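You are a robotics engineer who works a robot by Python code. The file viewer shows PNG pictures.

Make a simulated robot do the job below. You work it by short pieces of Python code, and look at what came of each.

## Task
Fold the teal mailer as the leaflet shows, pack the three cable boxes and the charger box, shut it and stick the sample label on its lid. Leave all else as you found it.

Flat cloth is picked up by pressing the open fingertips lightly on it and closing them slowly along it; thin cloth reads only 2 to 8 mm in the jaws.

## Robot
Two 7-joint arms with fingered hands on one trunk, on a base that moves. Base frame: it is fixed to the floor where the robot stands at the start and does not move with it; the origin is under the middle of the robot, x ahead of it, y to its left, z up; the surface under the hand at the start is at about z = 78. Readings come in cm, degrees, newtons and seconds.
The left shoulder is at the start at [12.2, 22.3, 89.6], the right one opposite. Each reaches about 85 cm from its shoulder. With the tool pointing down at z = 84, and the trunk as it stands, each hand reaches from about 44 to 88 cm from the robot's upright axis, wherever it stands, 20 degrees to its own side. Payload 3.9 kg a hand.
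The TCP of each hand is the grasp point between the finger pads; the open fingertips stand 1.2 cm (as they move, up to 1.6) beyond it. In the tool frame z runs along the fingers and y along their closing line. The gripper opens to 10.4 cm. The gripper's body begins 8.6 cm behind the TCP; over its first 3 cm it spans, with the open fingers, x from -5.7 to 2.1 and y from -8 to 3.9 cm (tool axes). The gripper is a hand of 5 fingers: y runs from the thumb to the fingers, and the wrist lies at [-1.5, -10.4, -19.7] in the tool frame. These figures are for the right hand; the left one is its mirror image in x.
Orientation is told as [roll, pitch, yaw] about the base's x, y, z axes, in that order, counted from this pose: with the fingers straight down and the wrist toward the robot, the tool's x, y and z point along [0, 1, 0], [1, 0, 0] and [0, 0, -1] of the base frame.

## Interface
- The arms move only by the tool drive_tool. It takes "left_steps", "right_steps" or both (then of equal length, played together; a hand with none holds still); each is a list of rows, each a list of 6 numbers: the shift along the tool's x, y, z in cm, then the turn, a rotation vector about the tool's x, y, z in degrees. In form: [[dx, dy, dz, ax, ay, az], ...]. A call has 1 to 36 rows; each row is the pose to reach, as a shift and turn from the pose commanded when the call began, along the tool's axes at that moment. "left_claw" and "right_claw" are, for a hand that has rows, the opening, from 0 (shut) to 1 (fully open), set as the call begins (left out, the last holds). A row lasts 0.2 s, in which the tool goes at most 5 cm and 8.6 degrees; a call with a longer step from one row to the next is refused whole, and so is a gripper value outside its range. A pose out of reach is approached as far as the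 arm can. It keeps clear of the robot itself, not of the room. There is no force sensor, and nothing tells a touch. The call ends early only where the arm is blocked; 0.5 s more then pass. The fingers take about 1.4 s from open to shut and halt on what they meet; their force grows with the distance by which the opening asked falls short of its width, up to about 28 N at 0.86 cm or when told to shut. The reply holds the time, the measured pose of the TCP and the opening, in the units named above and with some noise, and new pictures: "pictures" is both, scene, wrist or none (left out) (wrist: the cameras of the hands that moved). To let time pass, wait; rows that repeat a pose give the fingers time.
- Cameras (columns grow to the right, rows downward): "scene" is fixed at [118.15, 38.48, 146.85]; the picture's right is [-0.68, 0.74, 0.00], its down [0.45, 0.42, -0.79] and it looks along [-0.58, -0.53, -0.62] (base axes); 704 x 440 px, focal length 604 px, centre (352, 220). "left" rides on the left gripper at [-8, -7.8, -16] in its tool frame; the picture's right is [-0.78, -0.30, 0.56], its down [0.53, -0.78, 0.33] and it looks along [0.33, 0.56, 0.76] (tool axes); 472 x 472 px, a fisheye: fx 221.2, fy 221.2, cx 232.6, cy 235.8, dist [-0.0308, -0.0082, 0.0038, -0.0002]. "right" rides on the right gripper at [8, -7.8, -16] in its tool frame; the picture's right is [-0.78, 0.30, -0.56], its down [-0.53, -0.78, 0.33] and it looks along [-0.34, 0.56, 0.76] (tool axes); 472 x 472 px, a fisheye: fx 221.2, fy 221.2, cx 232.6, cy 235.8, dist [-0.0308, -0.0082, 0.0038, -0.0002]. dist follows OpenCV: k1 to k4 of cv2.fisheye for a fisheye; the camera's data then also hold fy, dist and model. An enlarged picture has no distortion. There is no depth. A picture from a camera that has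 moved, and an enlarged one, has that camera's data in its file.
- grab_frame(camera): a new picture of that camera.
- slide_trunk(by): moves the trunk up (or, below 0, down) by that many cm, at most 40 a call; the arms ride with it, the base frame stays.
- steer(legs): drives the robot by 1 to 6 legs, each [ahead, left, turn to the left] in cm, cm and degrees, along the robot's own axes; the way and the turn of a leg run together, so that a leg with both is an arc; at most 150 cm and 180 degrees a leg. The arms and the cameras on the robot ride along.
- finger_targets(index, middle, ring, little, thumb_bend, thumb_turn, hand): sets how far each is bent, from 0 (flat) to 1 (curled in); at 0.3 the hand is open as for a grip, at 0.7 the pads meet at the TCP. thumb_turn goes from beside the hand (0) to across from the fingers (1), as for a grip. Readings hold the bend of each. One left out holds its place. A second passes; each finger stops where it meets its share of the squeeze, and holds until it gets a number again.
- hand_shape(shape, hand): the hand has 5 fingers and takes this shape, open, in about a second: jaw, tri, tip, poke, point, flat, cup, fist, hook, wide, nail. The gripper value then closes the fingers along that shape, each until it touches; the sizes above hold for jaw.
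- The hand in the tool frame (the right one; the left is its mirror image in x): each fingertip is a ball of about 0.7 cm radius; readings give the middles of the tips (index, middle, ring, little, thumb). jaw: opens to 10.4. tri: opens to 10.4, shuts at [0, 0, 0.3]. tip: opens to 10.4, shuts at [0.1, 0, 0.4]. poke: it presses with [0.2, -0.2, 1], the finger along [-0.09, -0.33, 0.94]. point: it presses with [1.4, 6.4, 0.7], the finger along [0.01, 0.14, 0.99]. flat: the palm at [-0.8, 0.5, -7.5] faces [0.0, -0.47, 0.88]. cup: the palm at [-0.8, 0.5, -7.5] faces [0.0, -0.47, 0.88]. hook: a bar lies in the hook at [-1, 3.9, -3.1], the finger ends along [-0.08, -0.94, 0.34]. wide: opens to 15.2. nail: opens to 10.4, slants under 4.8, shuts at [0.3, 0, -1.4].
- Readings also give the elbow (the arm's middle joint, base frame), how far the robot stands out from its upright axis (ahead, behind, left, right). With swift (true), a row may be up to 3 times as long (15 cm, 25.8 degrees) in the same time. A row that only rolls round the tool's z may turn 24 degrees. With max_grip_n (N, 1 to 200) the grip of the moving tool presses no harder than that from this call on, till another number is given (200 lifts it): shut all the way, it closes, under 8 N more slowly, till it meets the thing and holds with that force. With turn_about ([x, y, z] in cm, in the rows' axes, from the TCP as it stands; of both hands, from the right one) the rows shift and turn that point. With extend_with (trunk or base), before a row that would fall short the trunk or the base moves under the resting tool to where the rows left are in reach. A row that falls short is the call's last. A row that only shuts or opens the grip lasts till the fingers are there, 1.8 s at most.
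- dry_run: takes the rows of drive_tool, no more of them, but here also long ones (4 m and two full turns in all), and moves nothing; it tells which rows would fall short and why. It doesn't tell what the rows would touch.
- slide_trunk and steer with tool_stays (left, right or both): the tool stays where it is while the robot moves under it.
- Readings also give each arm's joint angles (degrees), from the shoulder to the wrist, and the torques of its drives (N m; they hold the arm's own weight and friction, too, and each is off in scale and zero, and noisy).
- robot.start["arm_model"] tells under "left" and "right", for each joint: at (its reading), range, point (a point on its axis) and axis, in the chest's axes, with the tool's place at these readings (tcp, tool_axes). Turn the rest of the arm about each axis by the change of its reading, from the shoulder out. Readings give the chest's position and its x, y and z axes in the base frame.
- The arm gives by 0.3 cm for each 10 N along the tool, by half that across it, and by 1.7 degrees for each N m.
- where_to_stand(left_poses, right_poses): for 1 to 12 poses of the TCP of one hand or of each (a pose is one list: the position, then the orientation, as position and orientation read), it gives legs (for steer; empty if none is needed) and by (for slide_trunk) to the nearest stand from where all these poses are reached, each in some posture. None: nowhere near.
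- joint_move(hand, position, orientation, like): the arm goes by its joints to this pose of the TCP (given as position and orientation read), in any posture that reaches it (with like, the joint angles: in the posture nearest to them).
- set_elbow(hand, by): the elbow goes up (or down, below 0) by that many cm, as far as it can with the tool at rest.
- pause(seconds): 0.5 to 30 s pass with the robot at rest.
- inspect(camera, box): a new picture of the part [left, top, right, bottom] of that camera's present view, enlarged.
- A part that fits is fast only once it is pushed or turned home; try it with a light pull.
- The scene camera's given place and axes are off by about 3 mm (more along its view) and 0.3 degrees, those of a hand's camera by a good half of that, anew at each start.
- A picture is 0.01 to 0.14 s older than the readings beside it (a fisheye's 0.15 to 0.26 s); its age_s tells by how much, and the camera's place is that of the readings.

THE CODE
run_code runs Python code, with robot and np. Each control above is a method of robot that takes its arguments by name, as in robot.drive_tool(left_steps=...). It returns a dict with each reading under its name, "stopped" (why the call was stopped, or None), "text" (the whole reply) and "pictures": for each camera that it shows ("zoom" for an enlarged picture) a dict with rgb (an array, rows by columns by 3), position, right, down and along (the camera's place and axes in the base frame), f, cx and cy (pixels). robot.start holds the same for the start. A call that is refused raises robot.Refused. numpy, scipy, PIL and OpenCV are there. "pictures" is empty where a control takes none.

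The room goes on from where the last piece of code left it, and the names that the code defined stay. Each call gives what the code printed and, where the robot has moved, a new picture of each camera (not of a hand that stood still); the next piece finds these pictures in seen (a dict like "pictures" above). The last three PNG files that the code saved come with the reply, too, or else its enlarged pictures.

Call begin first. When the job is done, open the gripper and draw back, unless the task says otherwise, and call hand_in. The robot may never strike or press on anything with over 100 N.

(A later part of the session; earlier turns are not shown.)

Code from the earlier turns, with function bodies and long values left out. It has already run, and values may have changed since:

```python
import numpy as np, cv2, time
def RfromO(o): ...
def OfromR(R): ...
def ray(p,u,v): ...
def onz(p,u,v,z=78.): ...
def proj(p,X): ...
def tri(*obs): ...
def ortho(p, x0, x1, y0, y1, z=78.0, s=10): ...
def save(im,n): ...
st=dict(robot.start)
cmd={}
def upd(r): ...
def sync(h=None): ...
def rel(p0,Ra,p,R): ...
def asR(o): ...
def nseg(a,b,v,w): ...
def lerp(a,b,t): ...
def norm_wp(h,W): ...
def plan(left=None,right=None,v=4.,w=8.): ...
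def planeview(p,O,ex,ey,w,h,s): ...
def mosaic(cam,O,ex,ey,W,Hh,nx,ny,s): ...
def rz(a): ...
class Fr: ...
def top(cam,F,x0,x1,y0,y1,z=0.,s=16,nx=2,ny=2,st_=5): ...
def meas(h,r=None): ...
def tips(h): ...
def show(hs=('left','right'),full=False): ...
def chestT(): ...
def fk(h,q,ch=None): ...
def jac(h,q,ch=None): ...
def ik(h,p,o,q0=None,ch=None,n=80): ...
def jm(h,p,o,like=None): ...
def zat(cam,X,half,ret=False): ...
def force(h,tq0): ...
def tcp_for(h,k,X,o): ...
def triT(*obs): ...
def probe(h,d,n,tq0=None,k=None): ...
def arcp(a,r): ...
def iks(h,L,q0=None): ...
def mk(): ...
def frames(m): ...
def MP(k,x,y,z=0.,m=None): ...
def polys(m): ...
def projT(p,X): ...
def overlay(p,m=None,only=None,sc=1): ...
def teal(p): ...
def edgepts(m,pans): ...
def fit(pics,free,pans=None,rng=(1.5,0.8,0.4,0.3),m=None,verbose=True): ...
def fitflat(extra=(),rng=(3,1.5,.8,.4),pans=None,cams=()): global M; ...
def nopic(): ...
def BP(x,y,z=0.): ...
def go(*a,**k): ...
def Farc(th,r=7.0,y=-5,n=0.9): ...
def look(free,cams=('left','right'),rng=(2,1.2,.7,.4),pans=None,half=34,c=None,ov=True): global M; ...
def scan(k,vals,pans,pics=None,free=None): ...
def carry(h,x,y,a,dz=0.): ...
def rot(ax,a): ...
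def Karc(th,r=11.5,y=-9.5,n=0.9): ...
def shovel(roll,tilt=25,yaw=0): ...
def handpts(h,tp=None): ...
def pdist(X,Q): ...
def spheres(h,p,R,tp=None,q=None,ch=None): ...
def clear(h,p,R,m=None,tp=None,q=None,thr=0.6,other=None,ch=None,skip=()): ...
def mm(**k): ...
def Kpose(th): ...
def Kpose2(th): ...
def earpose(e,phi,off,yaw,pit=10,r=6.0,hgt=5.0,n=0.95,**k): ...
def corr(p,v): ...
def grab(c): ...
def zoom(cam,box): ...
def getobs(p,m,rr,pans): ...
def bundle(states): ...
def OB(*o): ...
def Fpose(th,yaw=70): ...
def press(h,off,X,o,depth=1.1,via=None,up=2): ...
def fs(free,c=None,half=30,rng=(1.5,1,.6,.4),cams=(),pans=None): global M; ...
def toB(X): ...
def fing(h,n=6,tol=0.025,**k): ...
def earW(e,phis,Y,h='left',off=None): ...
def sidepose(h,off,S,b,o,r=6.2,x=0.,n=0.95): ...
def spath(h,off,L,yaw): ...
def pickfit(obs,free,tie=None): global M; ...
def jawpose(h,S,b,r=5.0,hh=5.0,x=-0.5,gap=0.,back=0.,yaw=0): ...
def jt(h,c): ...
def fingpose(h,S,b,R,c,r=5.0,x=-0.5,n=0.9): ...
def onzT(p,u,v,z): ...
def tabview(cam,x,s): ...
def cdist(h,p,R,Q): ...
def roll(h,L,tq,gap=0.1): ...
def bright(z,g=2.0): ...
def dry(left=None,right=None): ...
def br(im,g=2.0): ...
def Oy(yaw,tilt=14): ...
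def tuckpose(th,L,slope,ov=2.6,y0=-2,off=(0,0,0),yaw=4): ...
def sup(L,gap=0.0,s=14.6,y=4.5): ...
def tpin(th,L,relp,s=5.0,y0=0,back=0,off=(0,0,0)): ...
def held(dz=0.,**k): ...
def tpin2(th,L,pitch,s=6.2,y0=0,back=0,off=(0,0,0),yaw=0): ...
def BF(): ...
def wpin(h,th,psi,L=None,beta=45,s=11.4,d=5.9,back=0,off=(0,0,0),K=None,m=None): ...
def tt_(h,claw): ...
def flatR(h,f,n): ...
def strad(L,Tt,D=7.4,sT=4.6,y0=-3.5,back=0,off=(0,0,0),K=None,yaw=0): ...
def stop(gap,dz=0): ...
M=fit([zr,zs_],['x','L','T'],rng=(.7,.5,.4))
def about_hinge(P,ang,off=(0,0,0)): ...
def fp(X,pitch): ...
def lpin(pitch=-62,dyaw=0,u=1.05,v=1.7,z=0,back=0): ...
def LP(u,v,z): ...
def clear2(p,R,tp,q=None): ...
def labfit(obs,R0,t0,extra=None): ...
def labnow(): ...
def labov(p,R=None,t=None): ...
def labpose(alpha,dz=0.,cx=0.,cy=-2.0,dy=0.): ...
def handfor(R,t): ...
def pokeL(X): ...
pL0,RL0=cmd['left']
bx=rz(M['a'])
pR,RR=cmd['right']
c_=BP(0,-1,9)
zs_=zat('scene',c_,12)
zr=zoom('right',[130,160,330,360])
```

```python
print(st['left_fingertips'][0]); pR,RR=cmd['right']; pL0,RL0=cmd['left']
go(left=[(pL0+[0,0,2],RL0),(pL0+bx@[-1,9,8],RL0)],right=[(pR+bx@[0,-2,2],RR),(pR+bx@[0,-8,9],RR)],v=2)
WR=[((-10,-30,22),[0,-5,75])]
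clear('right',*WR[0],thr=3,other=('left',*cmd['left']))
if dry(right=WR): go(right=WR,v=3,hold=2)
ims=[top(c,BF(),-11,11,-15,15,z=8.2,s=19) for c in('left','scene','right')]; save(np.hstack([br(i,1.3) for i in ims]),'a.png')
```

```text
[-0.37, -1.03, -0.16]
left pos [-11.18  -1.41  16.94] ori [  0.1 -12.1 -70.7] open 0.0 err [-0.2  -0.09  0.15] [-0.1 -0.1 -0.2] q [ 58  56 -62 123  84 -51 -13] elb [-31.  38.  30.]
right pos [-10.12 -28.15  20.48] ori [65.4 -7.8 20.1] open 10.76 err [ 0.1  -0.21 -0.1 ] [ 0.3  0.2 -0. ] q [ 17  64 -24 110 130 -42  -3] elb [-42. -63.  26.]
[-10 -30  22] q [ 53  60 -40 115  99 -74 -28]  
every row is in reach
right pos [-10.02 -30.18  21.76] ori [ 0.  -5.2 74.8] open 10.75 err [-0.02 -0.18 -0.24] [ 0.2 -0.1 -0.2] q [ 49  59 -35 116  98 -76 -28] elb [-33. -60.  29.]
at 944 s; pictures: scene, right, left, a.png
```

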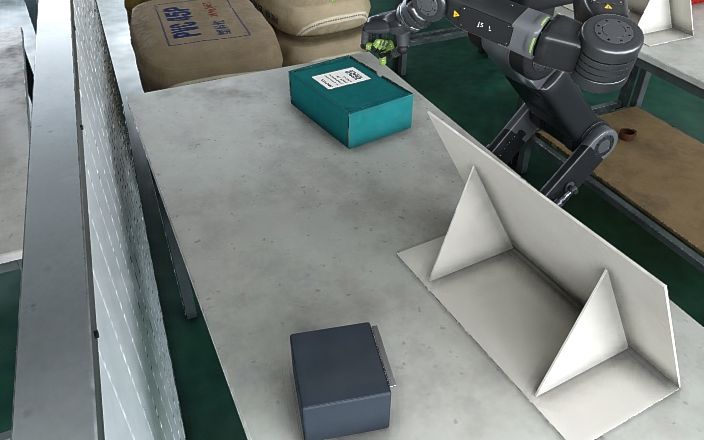

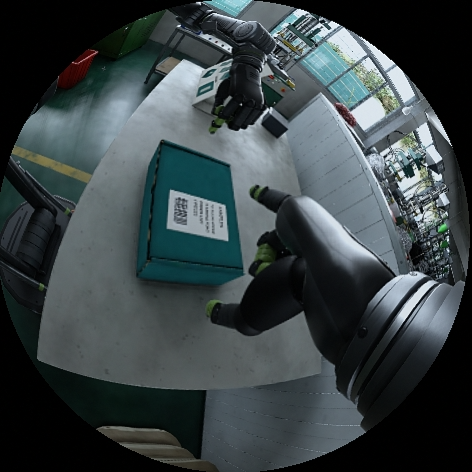

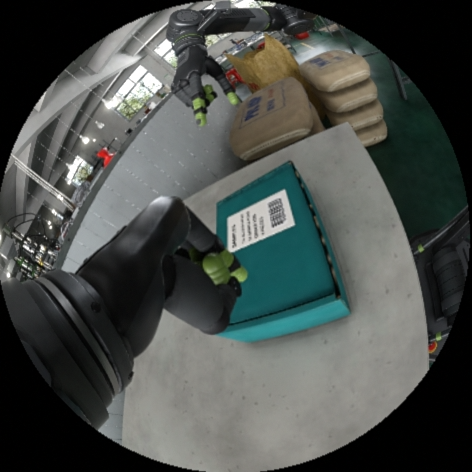

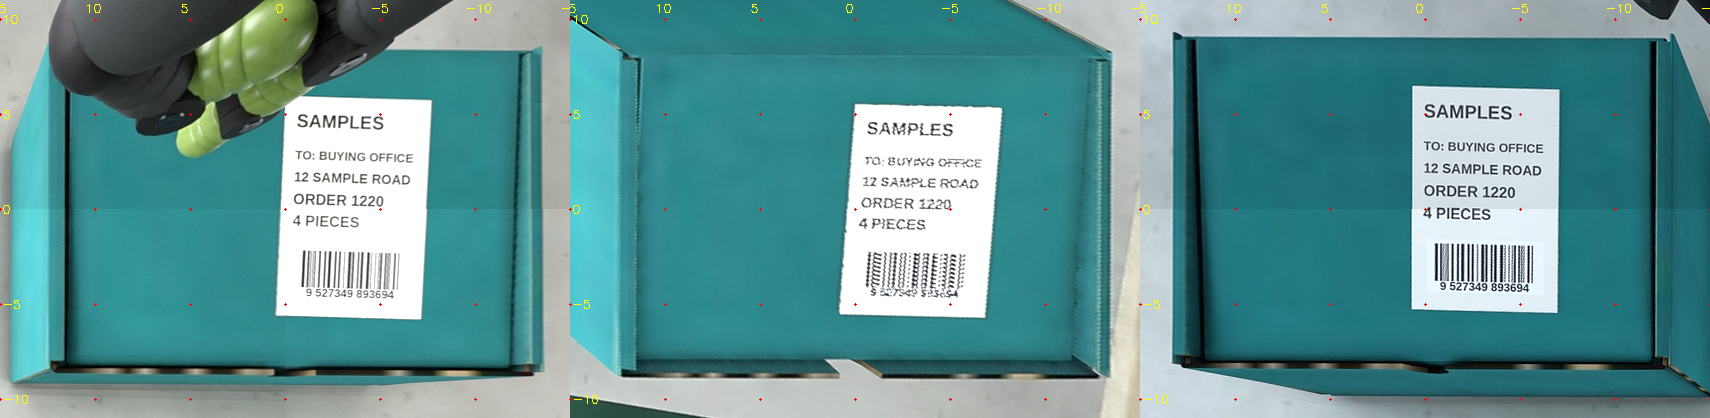

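```python
upd(robot.hand_shape(shape='poke',hand='right')); upd(robot.hand_shape(shape='flat',hand='left'))
kR=np.array(st['right_fingertips'][0]); oR_=asR(OB(0,-8,85)); kM=np.array(st['left_fingertips'][1]); oF=asR(OB(0,3,-90))
def pokeR(X): return (np.array(X)-oR_@kR,oR_)
def flatL(X): return (np.array(X)-oF@kM,oF)
zl0=8.25+0.72
WR=[pokeR(BP(0,-11,14)),pokeR(BP(0,-10.3,zl0+0.3))]; WL=[flatL(BP(0,0,15)),flatL(BP(0,-3.2,zl0+0.6))]
for a_,b_ in zip(WL,WR): clear('left',*a_,thr=1.5,other=('right',*b_))
if dry(left=WL,right=WR):
    go(left=WL,right=WR,v=2,hold=2)
    go(right=[pokeR(BP(0,-10.3,zl0-0.3))],v=0.3,hold=2)
    print(toB(tips('right')[0]),toB(tips('left')).round(2))
    tqL=np.array(st['left_joint torques'])
    for dz in (0.3,0.1,-0.1,-0.3):
        go(left=[flatL(BP(0,-3.2,zl0+dz))],v=0.2,hold=2,quiet=True); print(dz,toB(tips('left')[1]).round(2),force('left',tqL).round(1),st['left_fingertips'][1],(meas('left')[0]-cmd['left'][0]).round(2))
        if force('left',tqL)[2]>1.2 and dz<0.2: break
    zs_=zat('scene',BP(0,-1,9),12); zr=grab('right'); save(np.hstack([zs_['rgb'],br(zr['rgb'],1.6)[16:456]]),'a.png')
```

```text
[-10.9  -1.4  13.8] q [ 65  46 -68 114  85 -66 -19]  
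[-10.3  -4.6   8.4] q [ 60  40 -71 110  77 -63 -19]  L:midT+0.5,ringT+0.7,idxT+0.9 | OTHER midT-mid 3.2
every row is in reach
left pos [-10.52  -4.88   8.41] ori [ -0.1   2.9 -80.4] open 0.0 err [-0.17 -0.28 -0.01] [-0.1  0.1  0.1] q [ 61  41 -73 111  77 -62 -18] elb [-25.  31.  27.]
right pos [ -5.97 -20.86   9.11] ori [ 0.2 -8.1 94.6] open 0.0 err [ 0.1  -0.21 -0.18] [0.1 0.2 0.1] q [ 47  37 -48  95  93 -75 -55] elb [-27. -52.  22.]
right pos [ -5.98 -20.94   9.13] ori [ 0.1 -8.2 94.6] open 0.0 err [ 0.09 -0.29  0.44] [0.2 0.1 0.1] q [ 47  37 -48  94  93 -75 -55] elb [-27. -52.  22.]
[  0.05 -10.35   8.99] [[-2.55 -2.24 10.04]
 [-0.45 -3.44  9.92]
 [ 1.81 -2.55 10.37]
 [ 4.1  -0.4  11.73]
 [-5.5   1.35 12.98]]
0.3 [-0.49 -3.51  9.72] [ 0.  -0.7 -1.2] [0.95, 10.58, -1.95] [-0.33 -0.19  0.19]
0.1 [-0.39 -3.65  9.45] [0.5 1.1 0.8] [0.95, 10.58, -1.95] [-0.2  -0.31  0.12]
-0.1 [-0.36 -3.5   9.31] [ 0.1 -0.3 -0.8] [0.95, 10.58, -1.95] [-0.2  -0.16  0.18]
-0.3 [-0.55 -3.7   9.  ] [0.1 0.7 0.2] [0.95, 10.58, -1.95] [-0.35 -0.39  0.07]
at 955 s; pictures: scene, right, left, a.png
```

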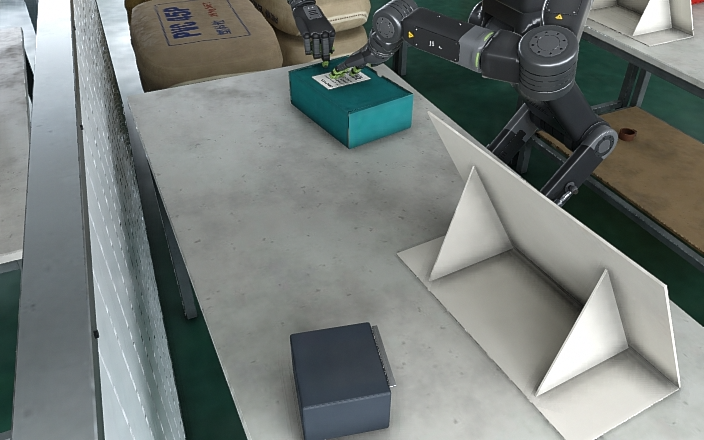

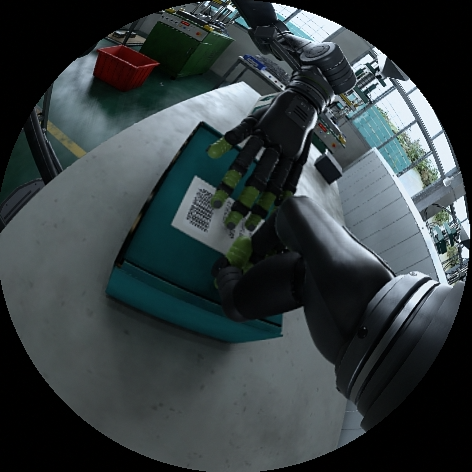

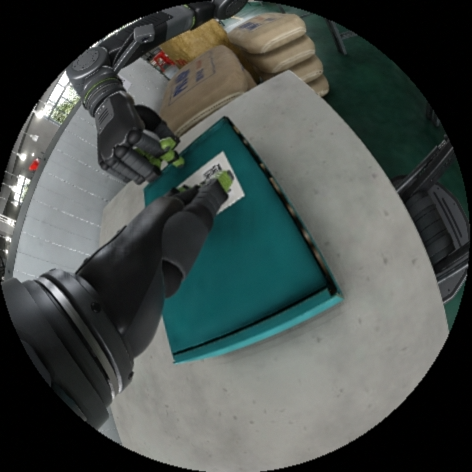

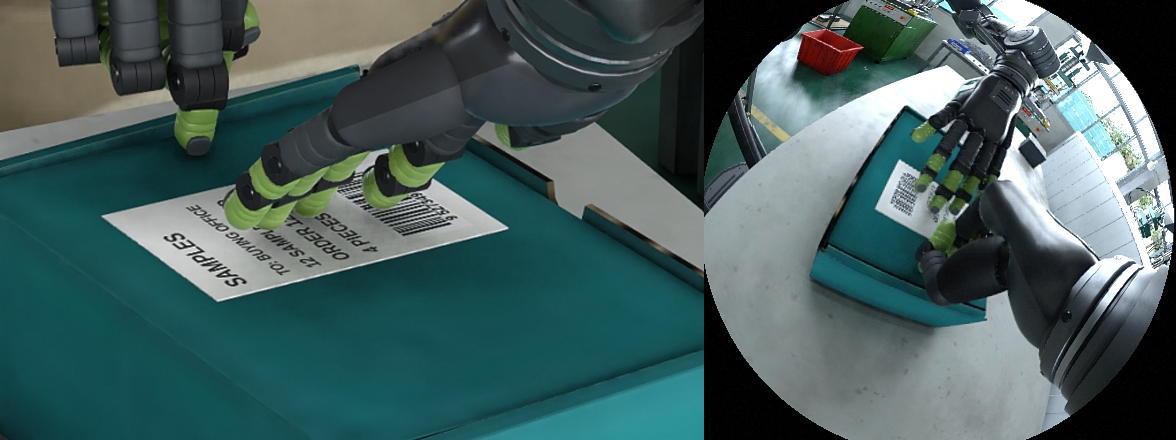

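```python
def labcorners():
    z=zat('scene',BP(0,-1,9),12); return z
go(left=[flatL(BP(0,-3.2,zl0-0.55))],v=0.15,hold=2,quiet=True); print(toB(tips('left')[1]).round(2),force('left',tqL).round(1))
go(left=[flatL(BP(0,-2.5,zl0-0.55))],v=0.12,hold=3,quiet=True); print(toB(tips('left')[1]).round(2),force('left',tqL).round(1))
zs2=labcorners(); save(np.hstack([zs_['rgb'],zs2['rgb']]),'a.png')
```

```text
[-0.21 -3.63  8.86] [ 0.3 -1.6  1.3]
[-0.34 -2.84  8.99] [ 1.4 -2.8  0.4]
at 959 s; pictures: scene, left, a.png
```

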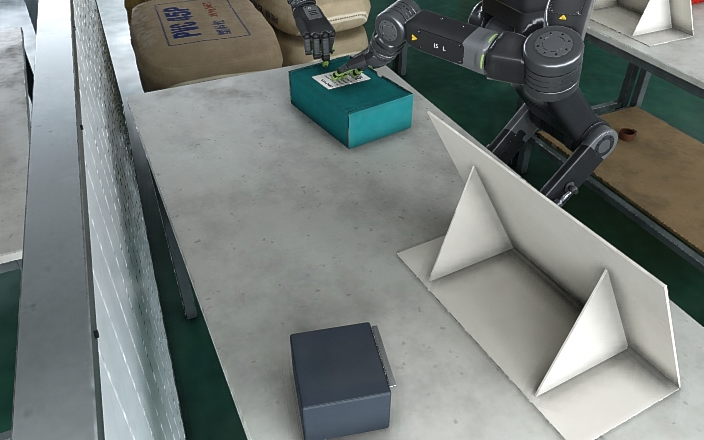

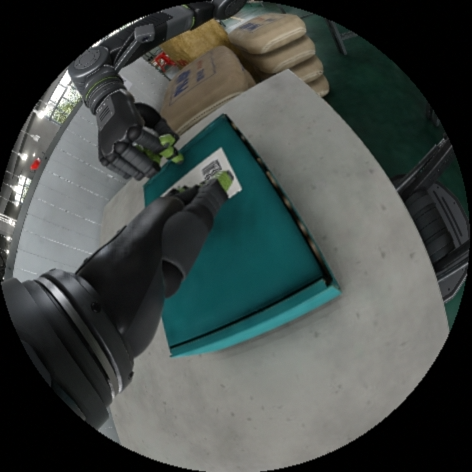

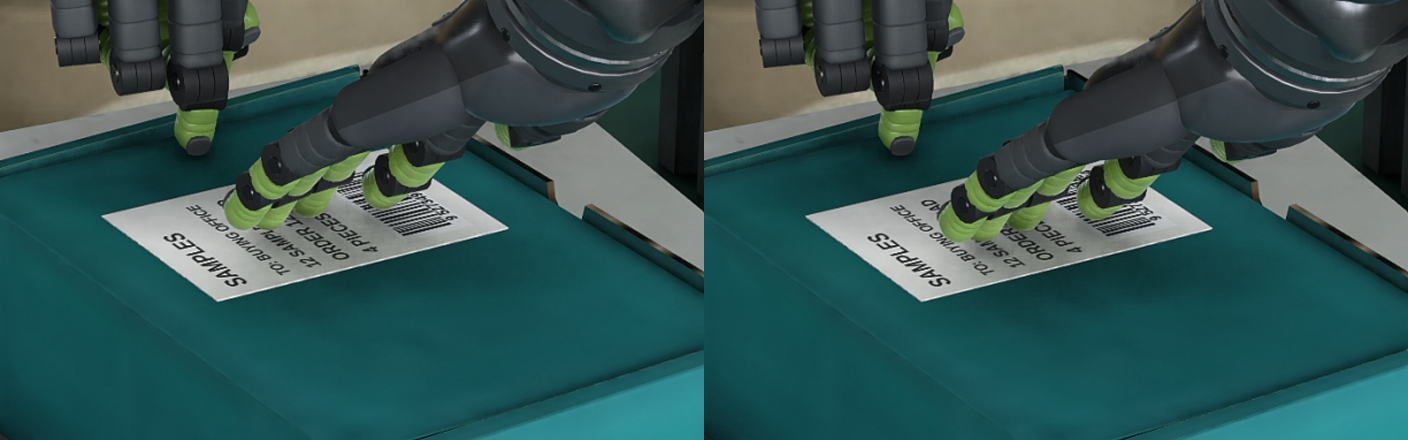

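```python
go(left=[flatL(BP(0,-2.6,zl0-1.05))],v=0.2,hold=2,quiet=True); print(toB(tips('left')[:3]).round(2),force('left',tqL).round(1))
go(left=[flatL(BP(0,-1.5,zl0-1.05))],v=0.15,hold=3,quiet=True); print(toB(tips('left')[:3]).round(2),force('left',tqL).round(1))
zs2=labcorners(); save(np.hstack([zs_['rgb'],zs2['rgb']]),'a.png')
```

```text
[[-2.48 -1.74  8.89]
 [-0.29 -3.01  8.9 ]
 [ 1.88 -2.04  9.25]] [1.8 0.2 6.2]
[[-2.5  -0.81  9.07]
 [-0.27 -1.96  8.68]
 [ 1.8  -1.    9.12]] [ 1.8 -4.8  4.1]
at 963 s; pictures: scene, left, a.png
```

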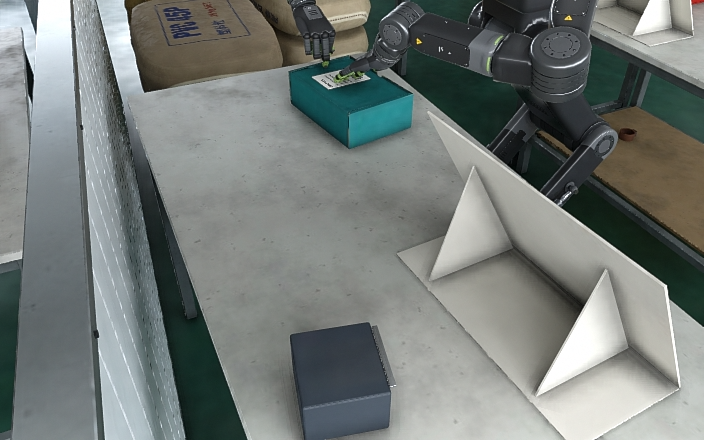

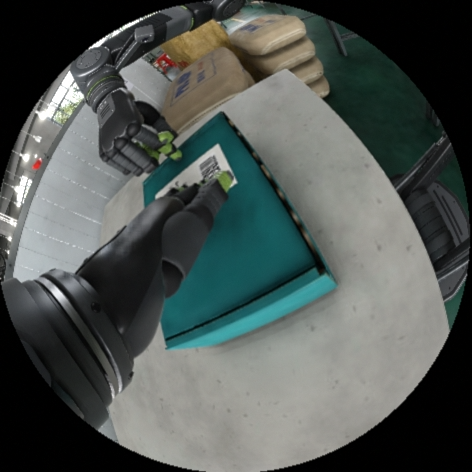

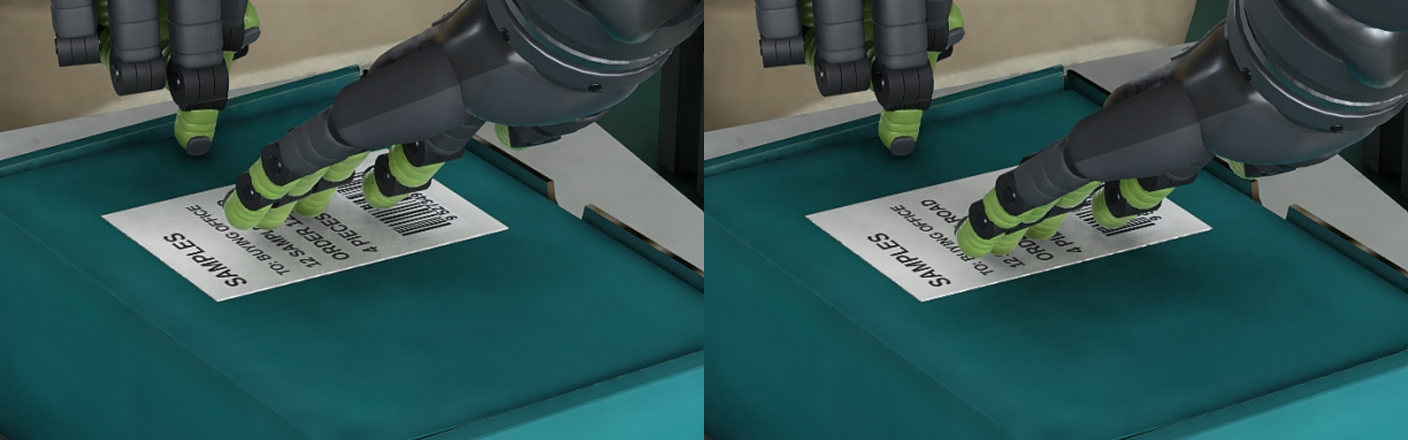

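```python
go(left=[flatL(BP(0,-1.5,zl0+1.5)),flatL(BP(-1,10,20))],v=2.5,quiet=True)
def zs(x): return 8.27+0.035*x+0.72
go(right=[pokeR(BP(0,-10.3,zl0+1.5))],v=1,quiet=True)
for (x,y) in [(0,-3.3),(0,-5.9),(4.4,-5.9),(4.4,-3.3),(4.4,-0.7),(0,-0.7),(-4.4,-0.7),(-4.4,-3.3),(-4.4,-5.9),(0,-3.3)]:
    go(right=[pokeR(BP(x,y,zs(x)+1.2))],v=2.5,quiet=True); tq=np.array(st['right_joint torques'])
    go(right=[pokeR(BP(x,y,zs(x)+0.3)),pokeR(BP(x,y,zs(x)-0.2))],v=0.6,hold=4,quiet=True)
    print((x,y),toB(tips('right')[0]).round(1),force('right',tq).round(1))
    go(right=[pokeR(BP(x,y,zs(x)+1.2))],v=1.5,quiet=True)
go(right=[pokeR(BP(0,-8,16)),((-10,-30,24),[0,-5,75])],v=3,hold=2)
ims=[top(c,BF(),-11,11,-15,15,z=8.2,s=19) for c in('left','scene','right')]; save(np.hstack([br(i,1.3) for i in ims]),'a.png')
```

```text
(0, -3.3) [-0.  -3.3  9.2] [ 0.9 -2.3  9.9]
(0, -5.9) [-0.1 -5.9  9.1] [ 1.8 -2.2  9.9]
(4.4, -5.9) [ 4.6 -5.6  9.2] [ 0.9 -3.3 11.4]
(4.4, -3.3) [ 4.7 -2.5  9.4] [ 0.8 -0.4  9.7]
(4.4, -0.7) [4.7 0.3 9.2] [1.3 0.1 9.9]
(0, -0.7) [0.2 0.3 9.1] [ 3.5  1.7 10.2]
(-4.4, -0.7) [-4.   0.1  9.1] [ 2.3 -0.4 12.3]
(-4.4, -3.3) [-4.1 -2.3  8.9] [ 2.3  1.  13. ]
(-4.4, -5.9) [-4.2 -4.9  9. ] [ 2.4  1.3 12.2]
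(0, -3.3) [ 0.1 -2.4  9. ] [ 1.9  0.3 10.3]
right pos [-10.   -30.32  23.78] ori [ 0.2 -5.  75.1] open 0.0 err [-0.   -0.32 -0.22] [0.1 0.2 0.1] q [ 53  58 -35 116  99 -78 -27] elb [-32. -60.  30.]
at 1004 s; pictures: scene, right, left, a.png
```

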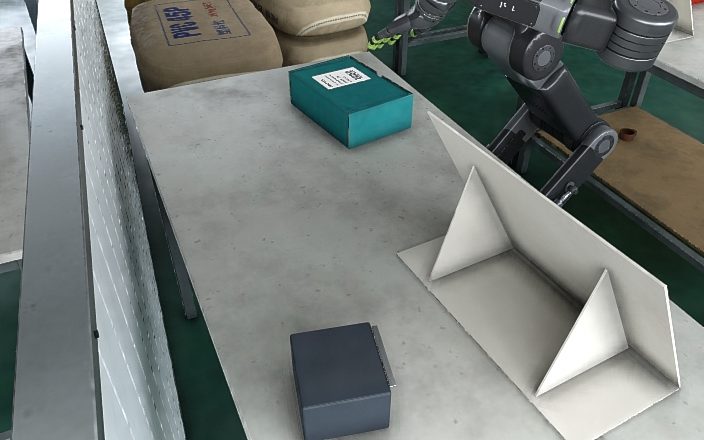

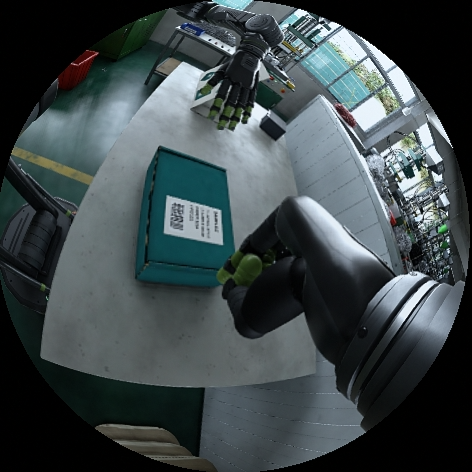

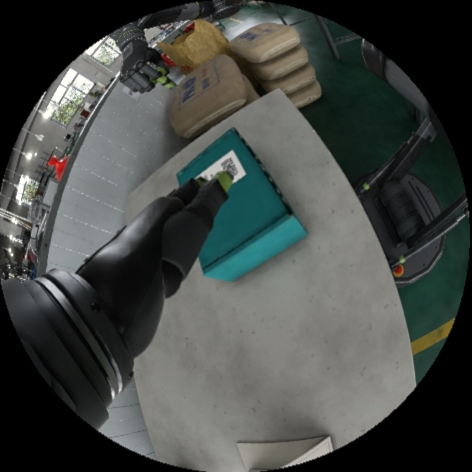

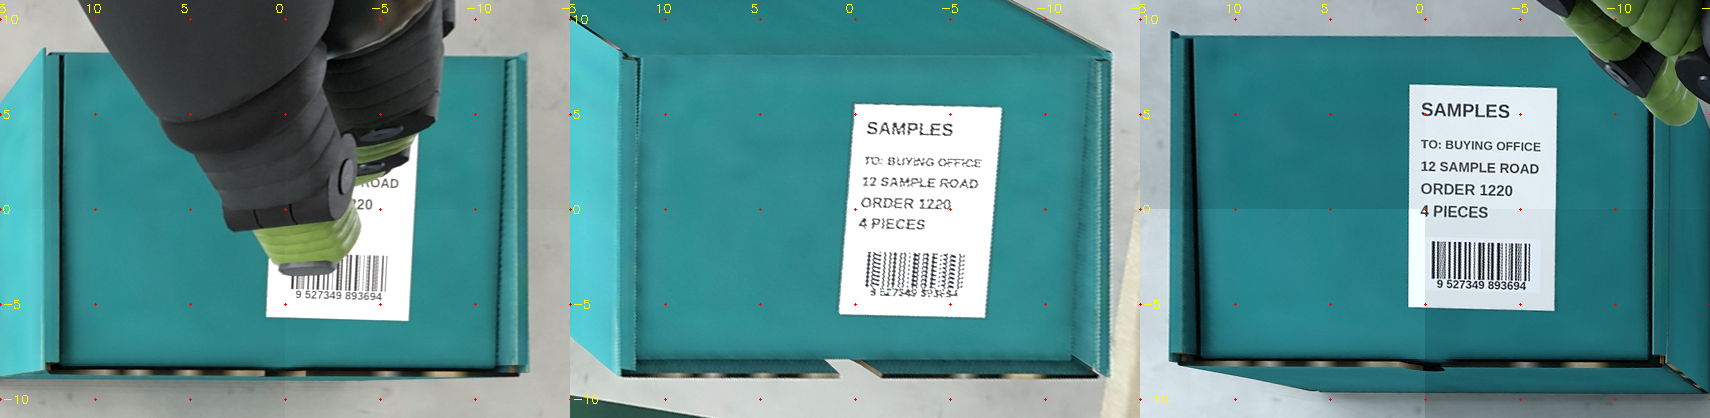

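```python
WL=[((-12,14,26),[0,-10,-50])]; WR=[((-12,-40,24),[0,-10,55])]
if dry(left=WL,right=WR): go(left=WL,right=WR,v=3)
upd(robot.hand_shape(shape='jaw',hand='left')); upd(robot.hand_shape(shape='jaw',hand='right'))
za=zat('scene',BP(0,0,5),19)
upd(robot.pause(seconds=20))
zb=zat('scene',BP(0,0,5),19); zl=zat('left',BP(0,0,5),17); zr=zat('right',BP(0,0,5),17)
print('change over 20 s',np.abs(cv2.GaussianBlur(za['rgb'],(0,0),2).astype(int)-cv2.GaussianBlur(zb['rgb'],(0,0),2)).max())
save(np.hstack([br(zb['rgb'],1.3),br(zl['rgb'],1.3)[16:456],br(zr['rgb'],1.7)[16:456]]),'a.png')
s0=robot.start['pictures']['scene']['rgb']; s1=grab('scene')['rgb']; save(np.hstack([s0,s1]),'b.png')
```

```text
every row is in reach
left pos [-12.17  13.83  25.99] ori [  0.4 -10.  -50. ] open 9.6 err [-0.17 -0.17 -0.01] [ 0.3 -0.3  0.1] q [ 65  85 -54 128 101 -52 -10] elb [-44.  44.  39.]
right pos [-12.   -40.31  23.78] ori [ 0.1 -9.9 55. ] open 0.0 err [-0.   -0.31 -0.22] [-0.   0.1  0. ] q [ 28  91 -24 121 115 -50 -32] elb [-46. -66.  41.]
change over 20 s 12
at 1029 s; pictures: scene, right, left, a.png, b.png
```

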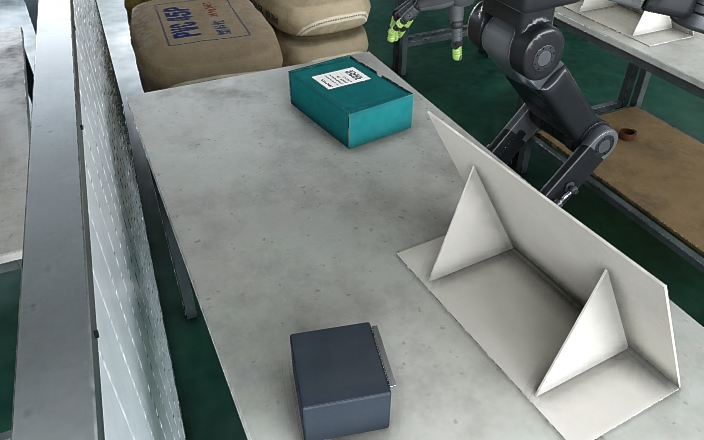

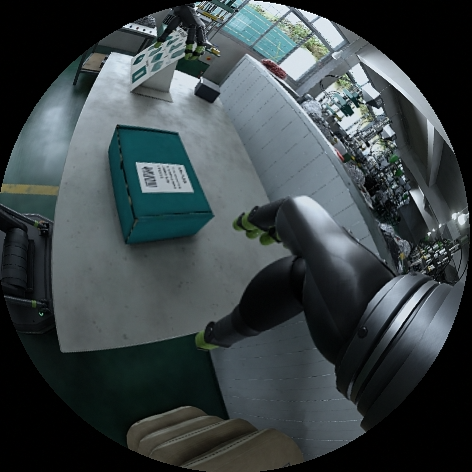

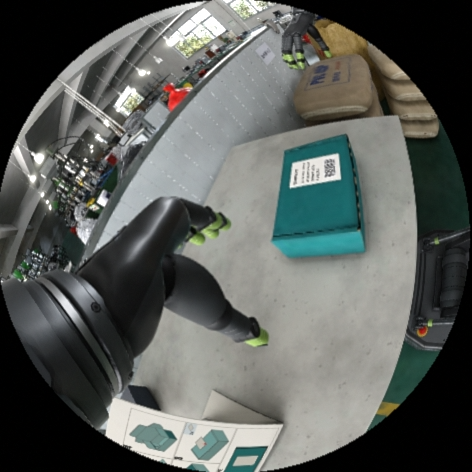

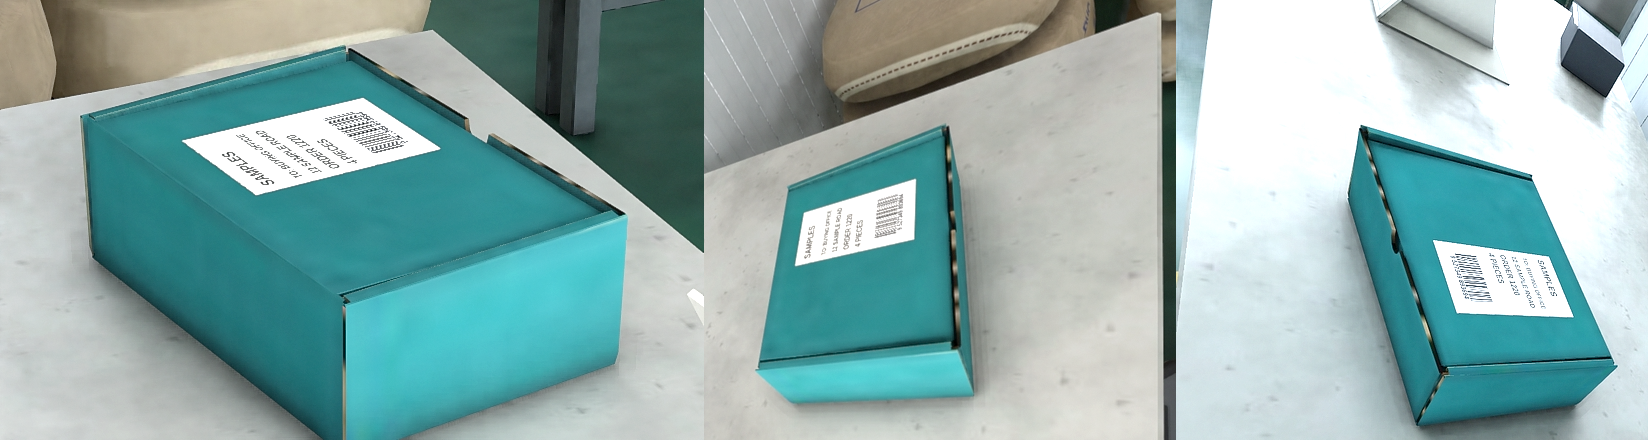

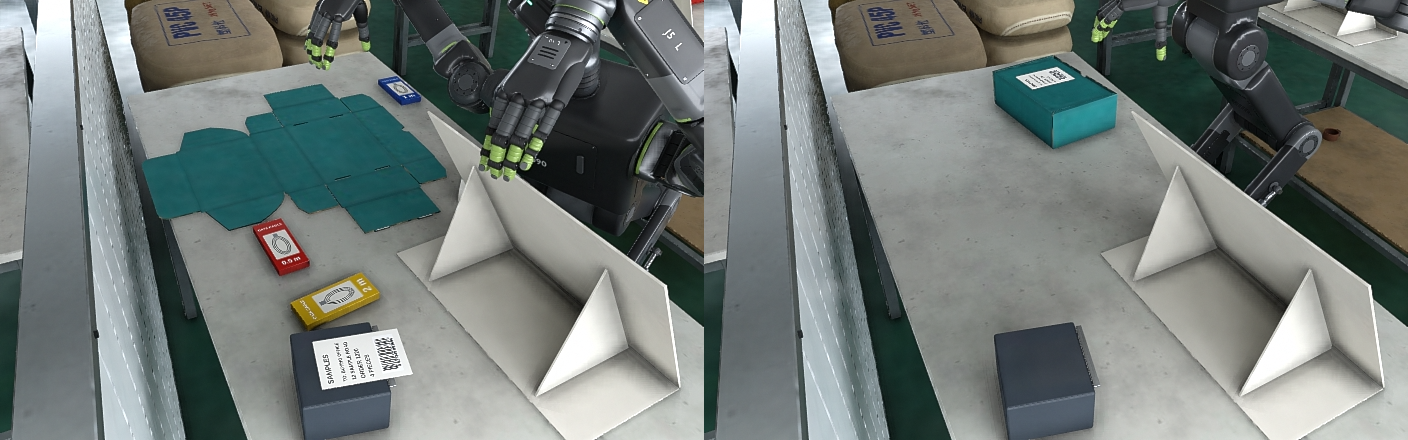

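Request:
hand_in()

```text
Handed in.
```

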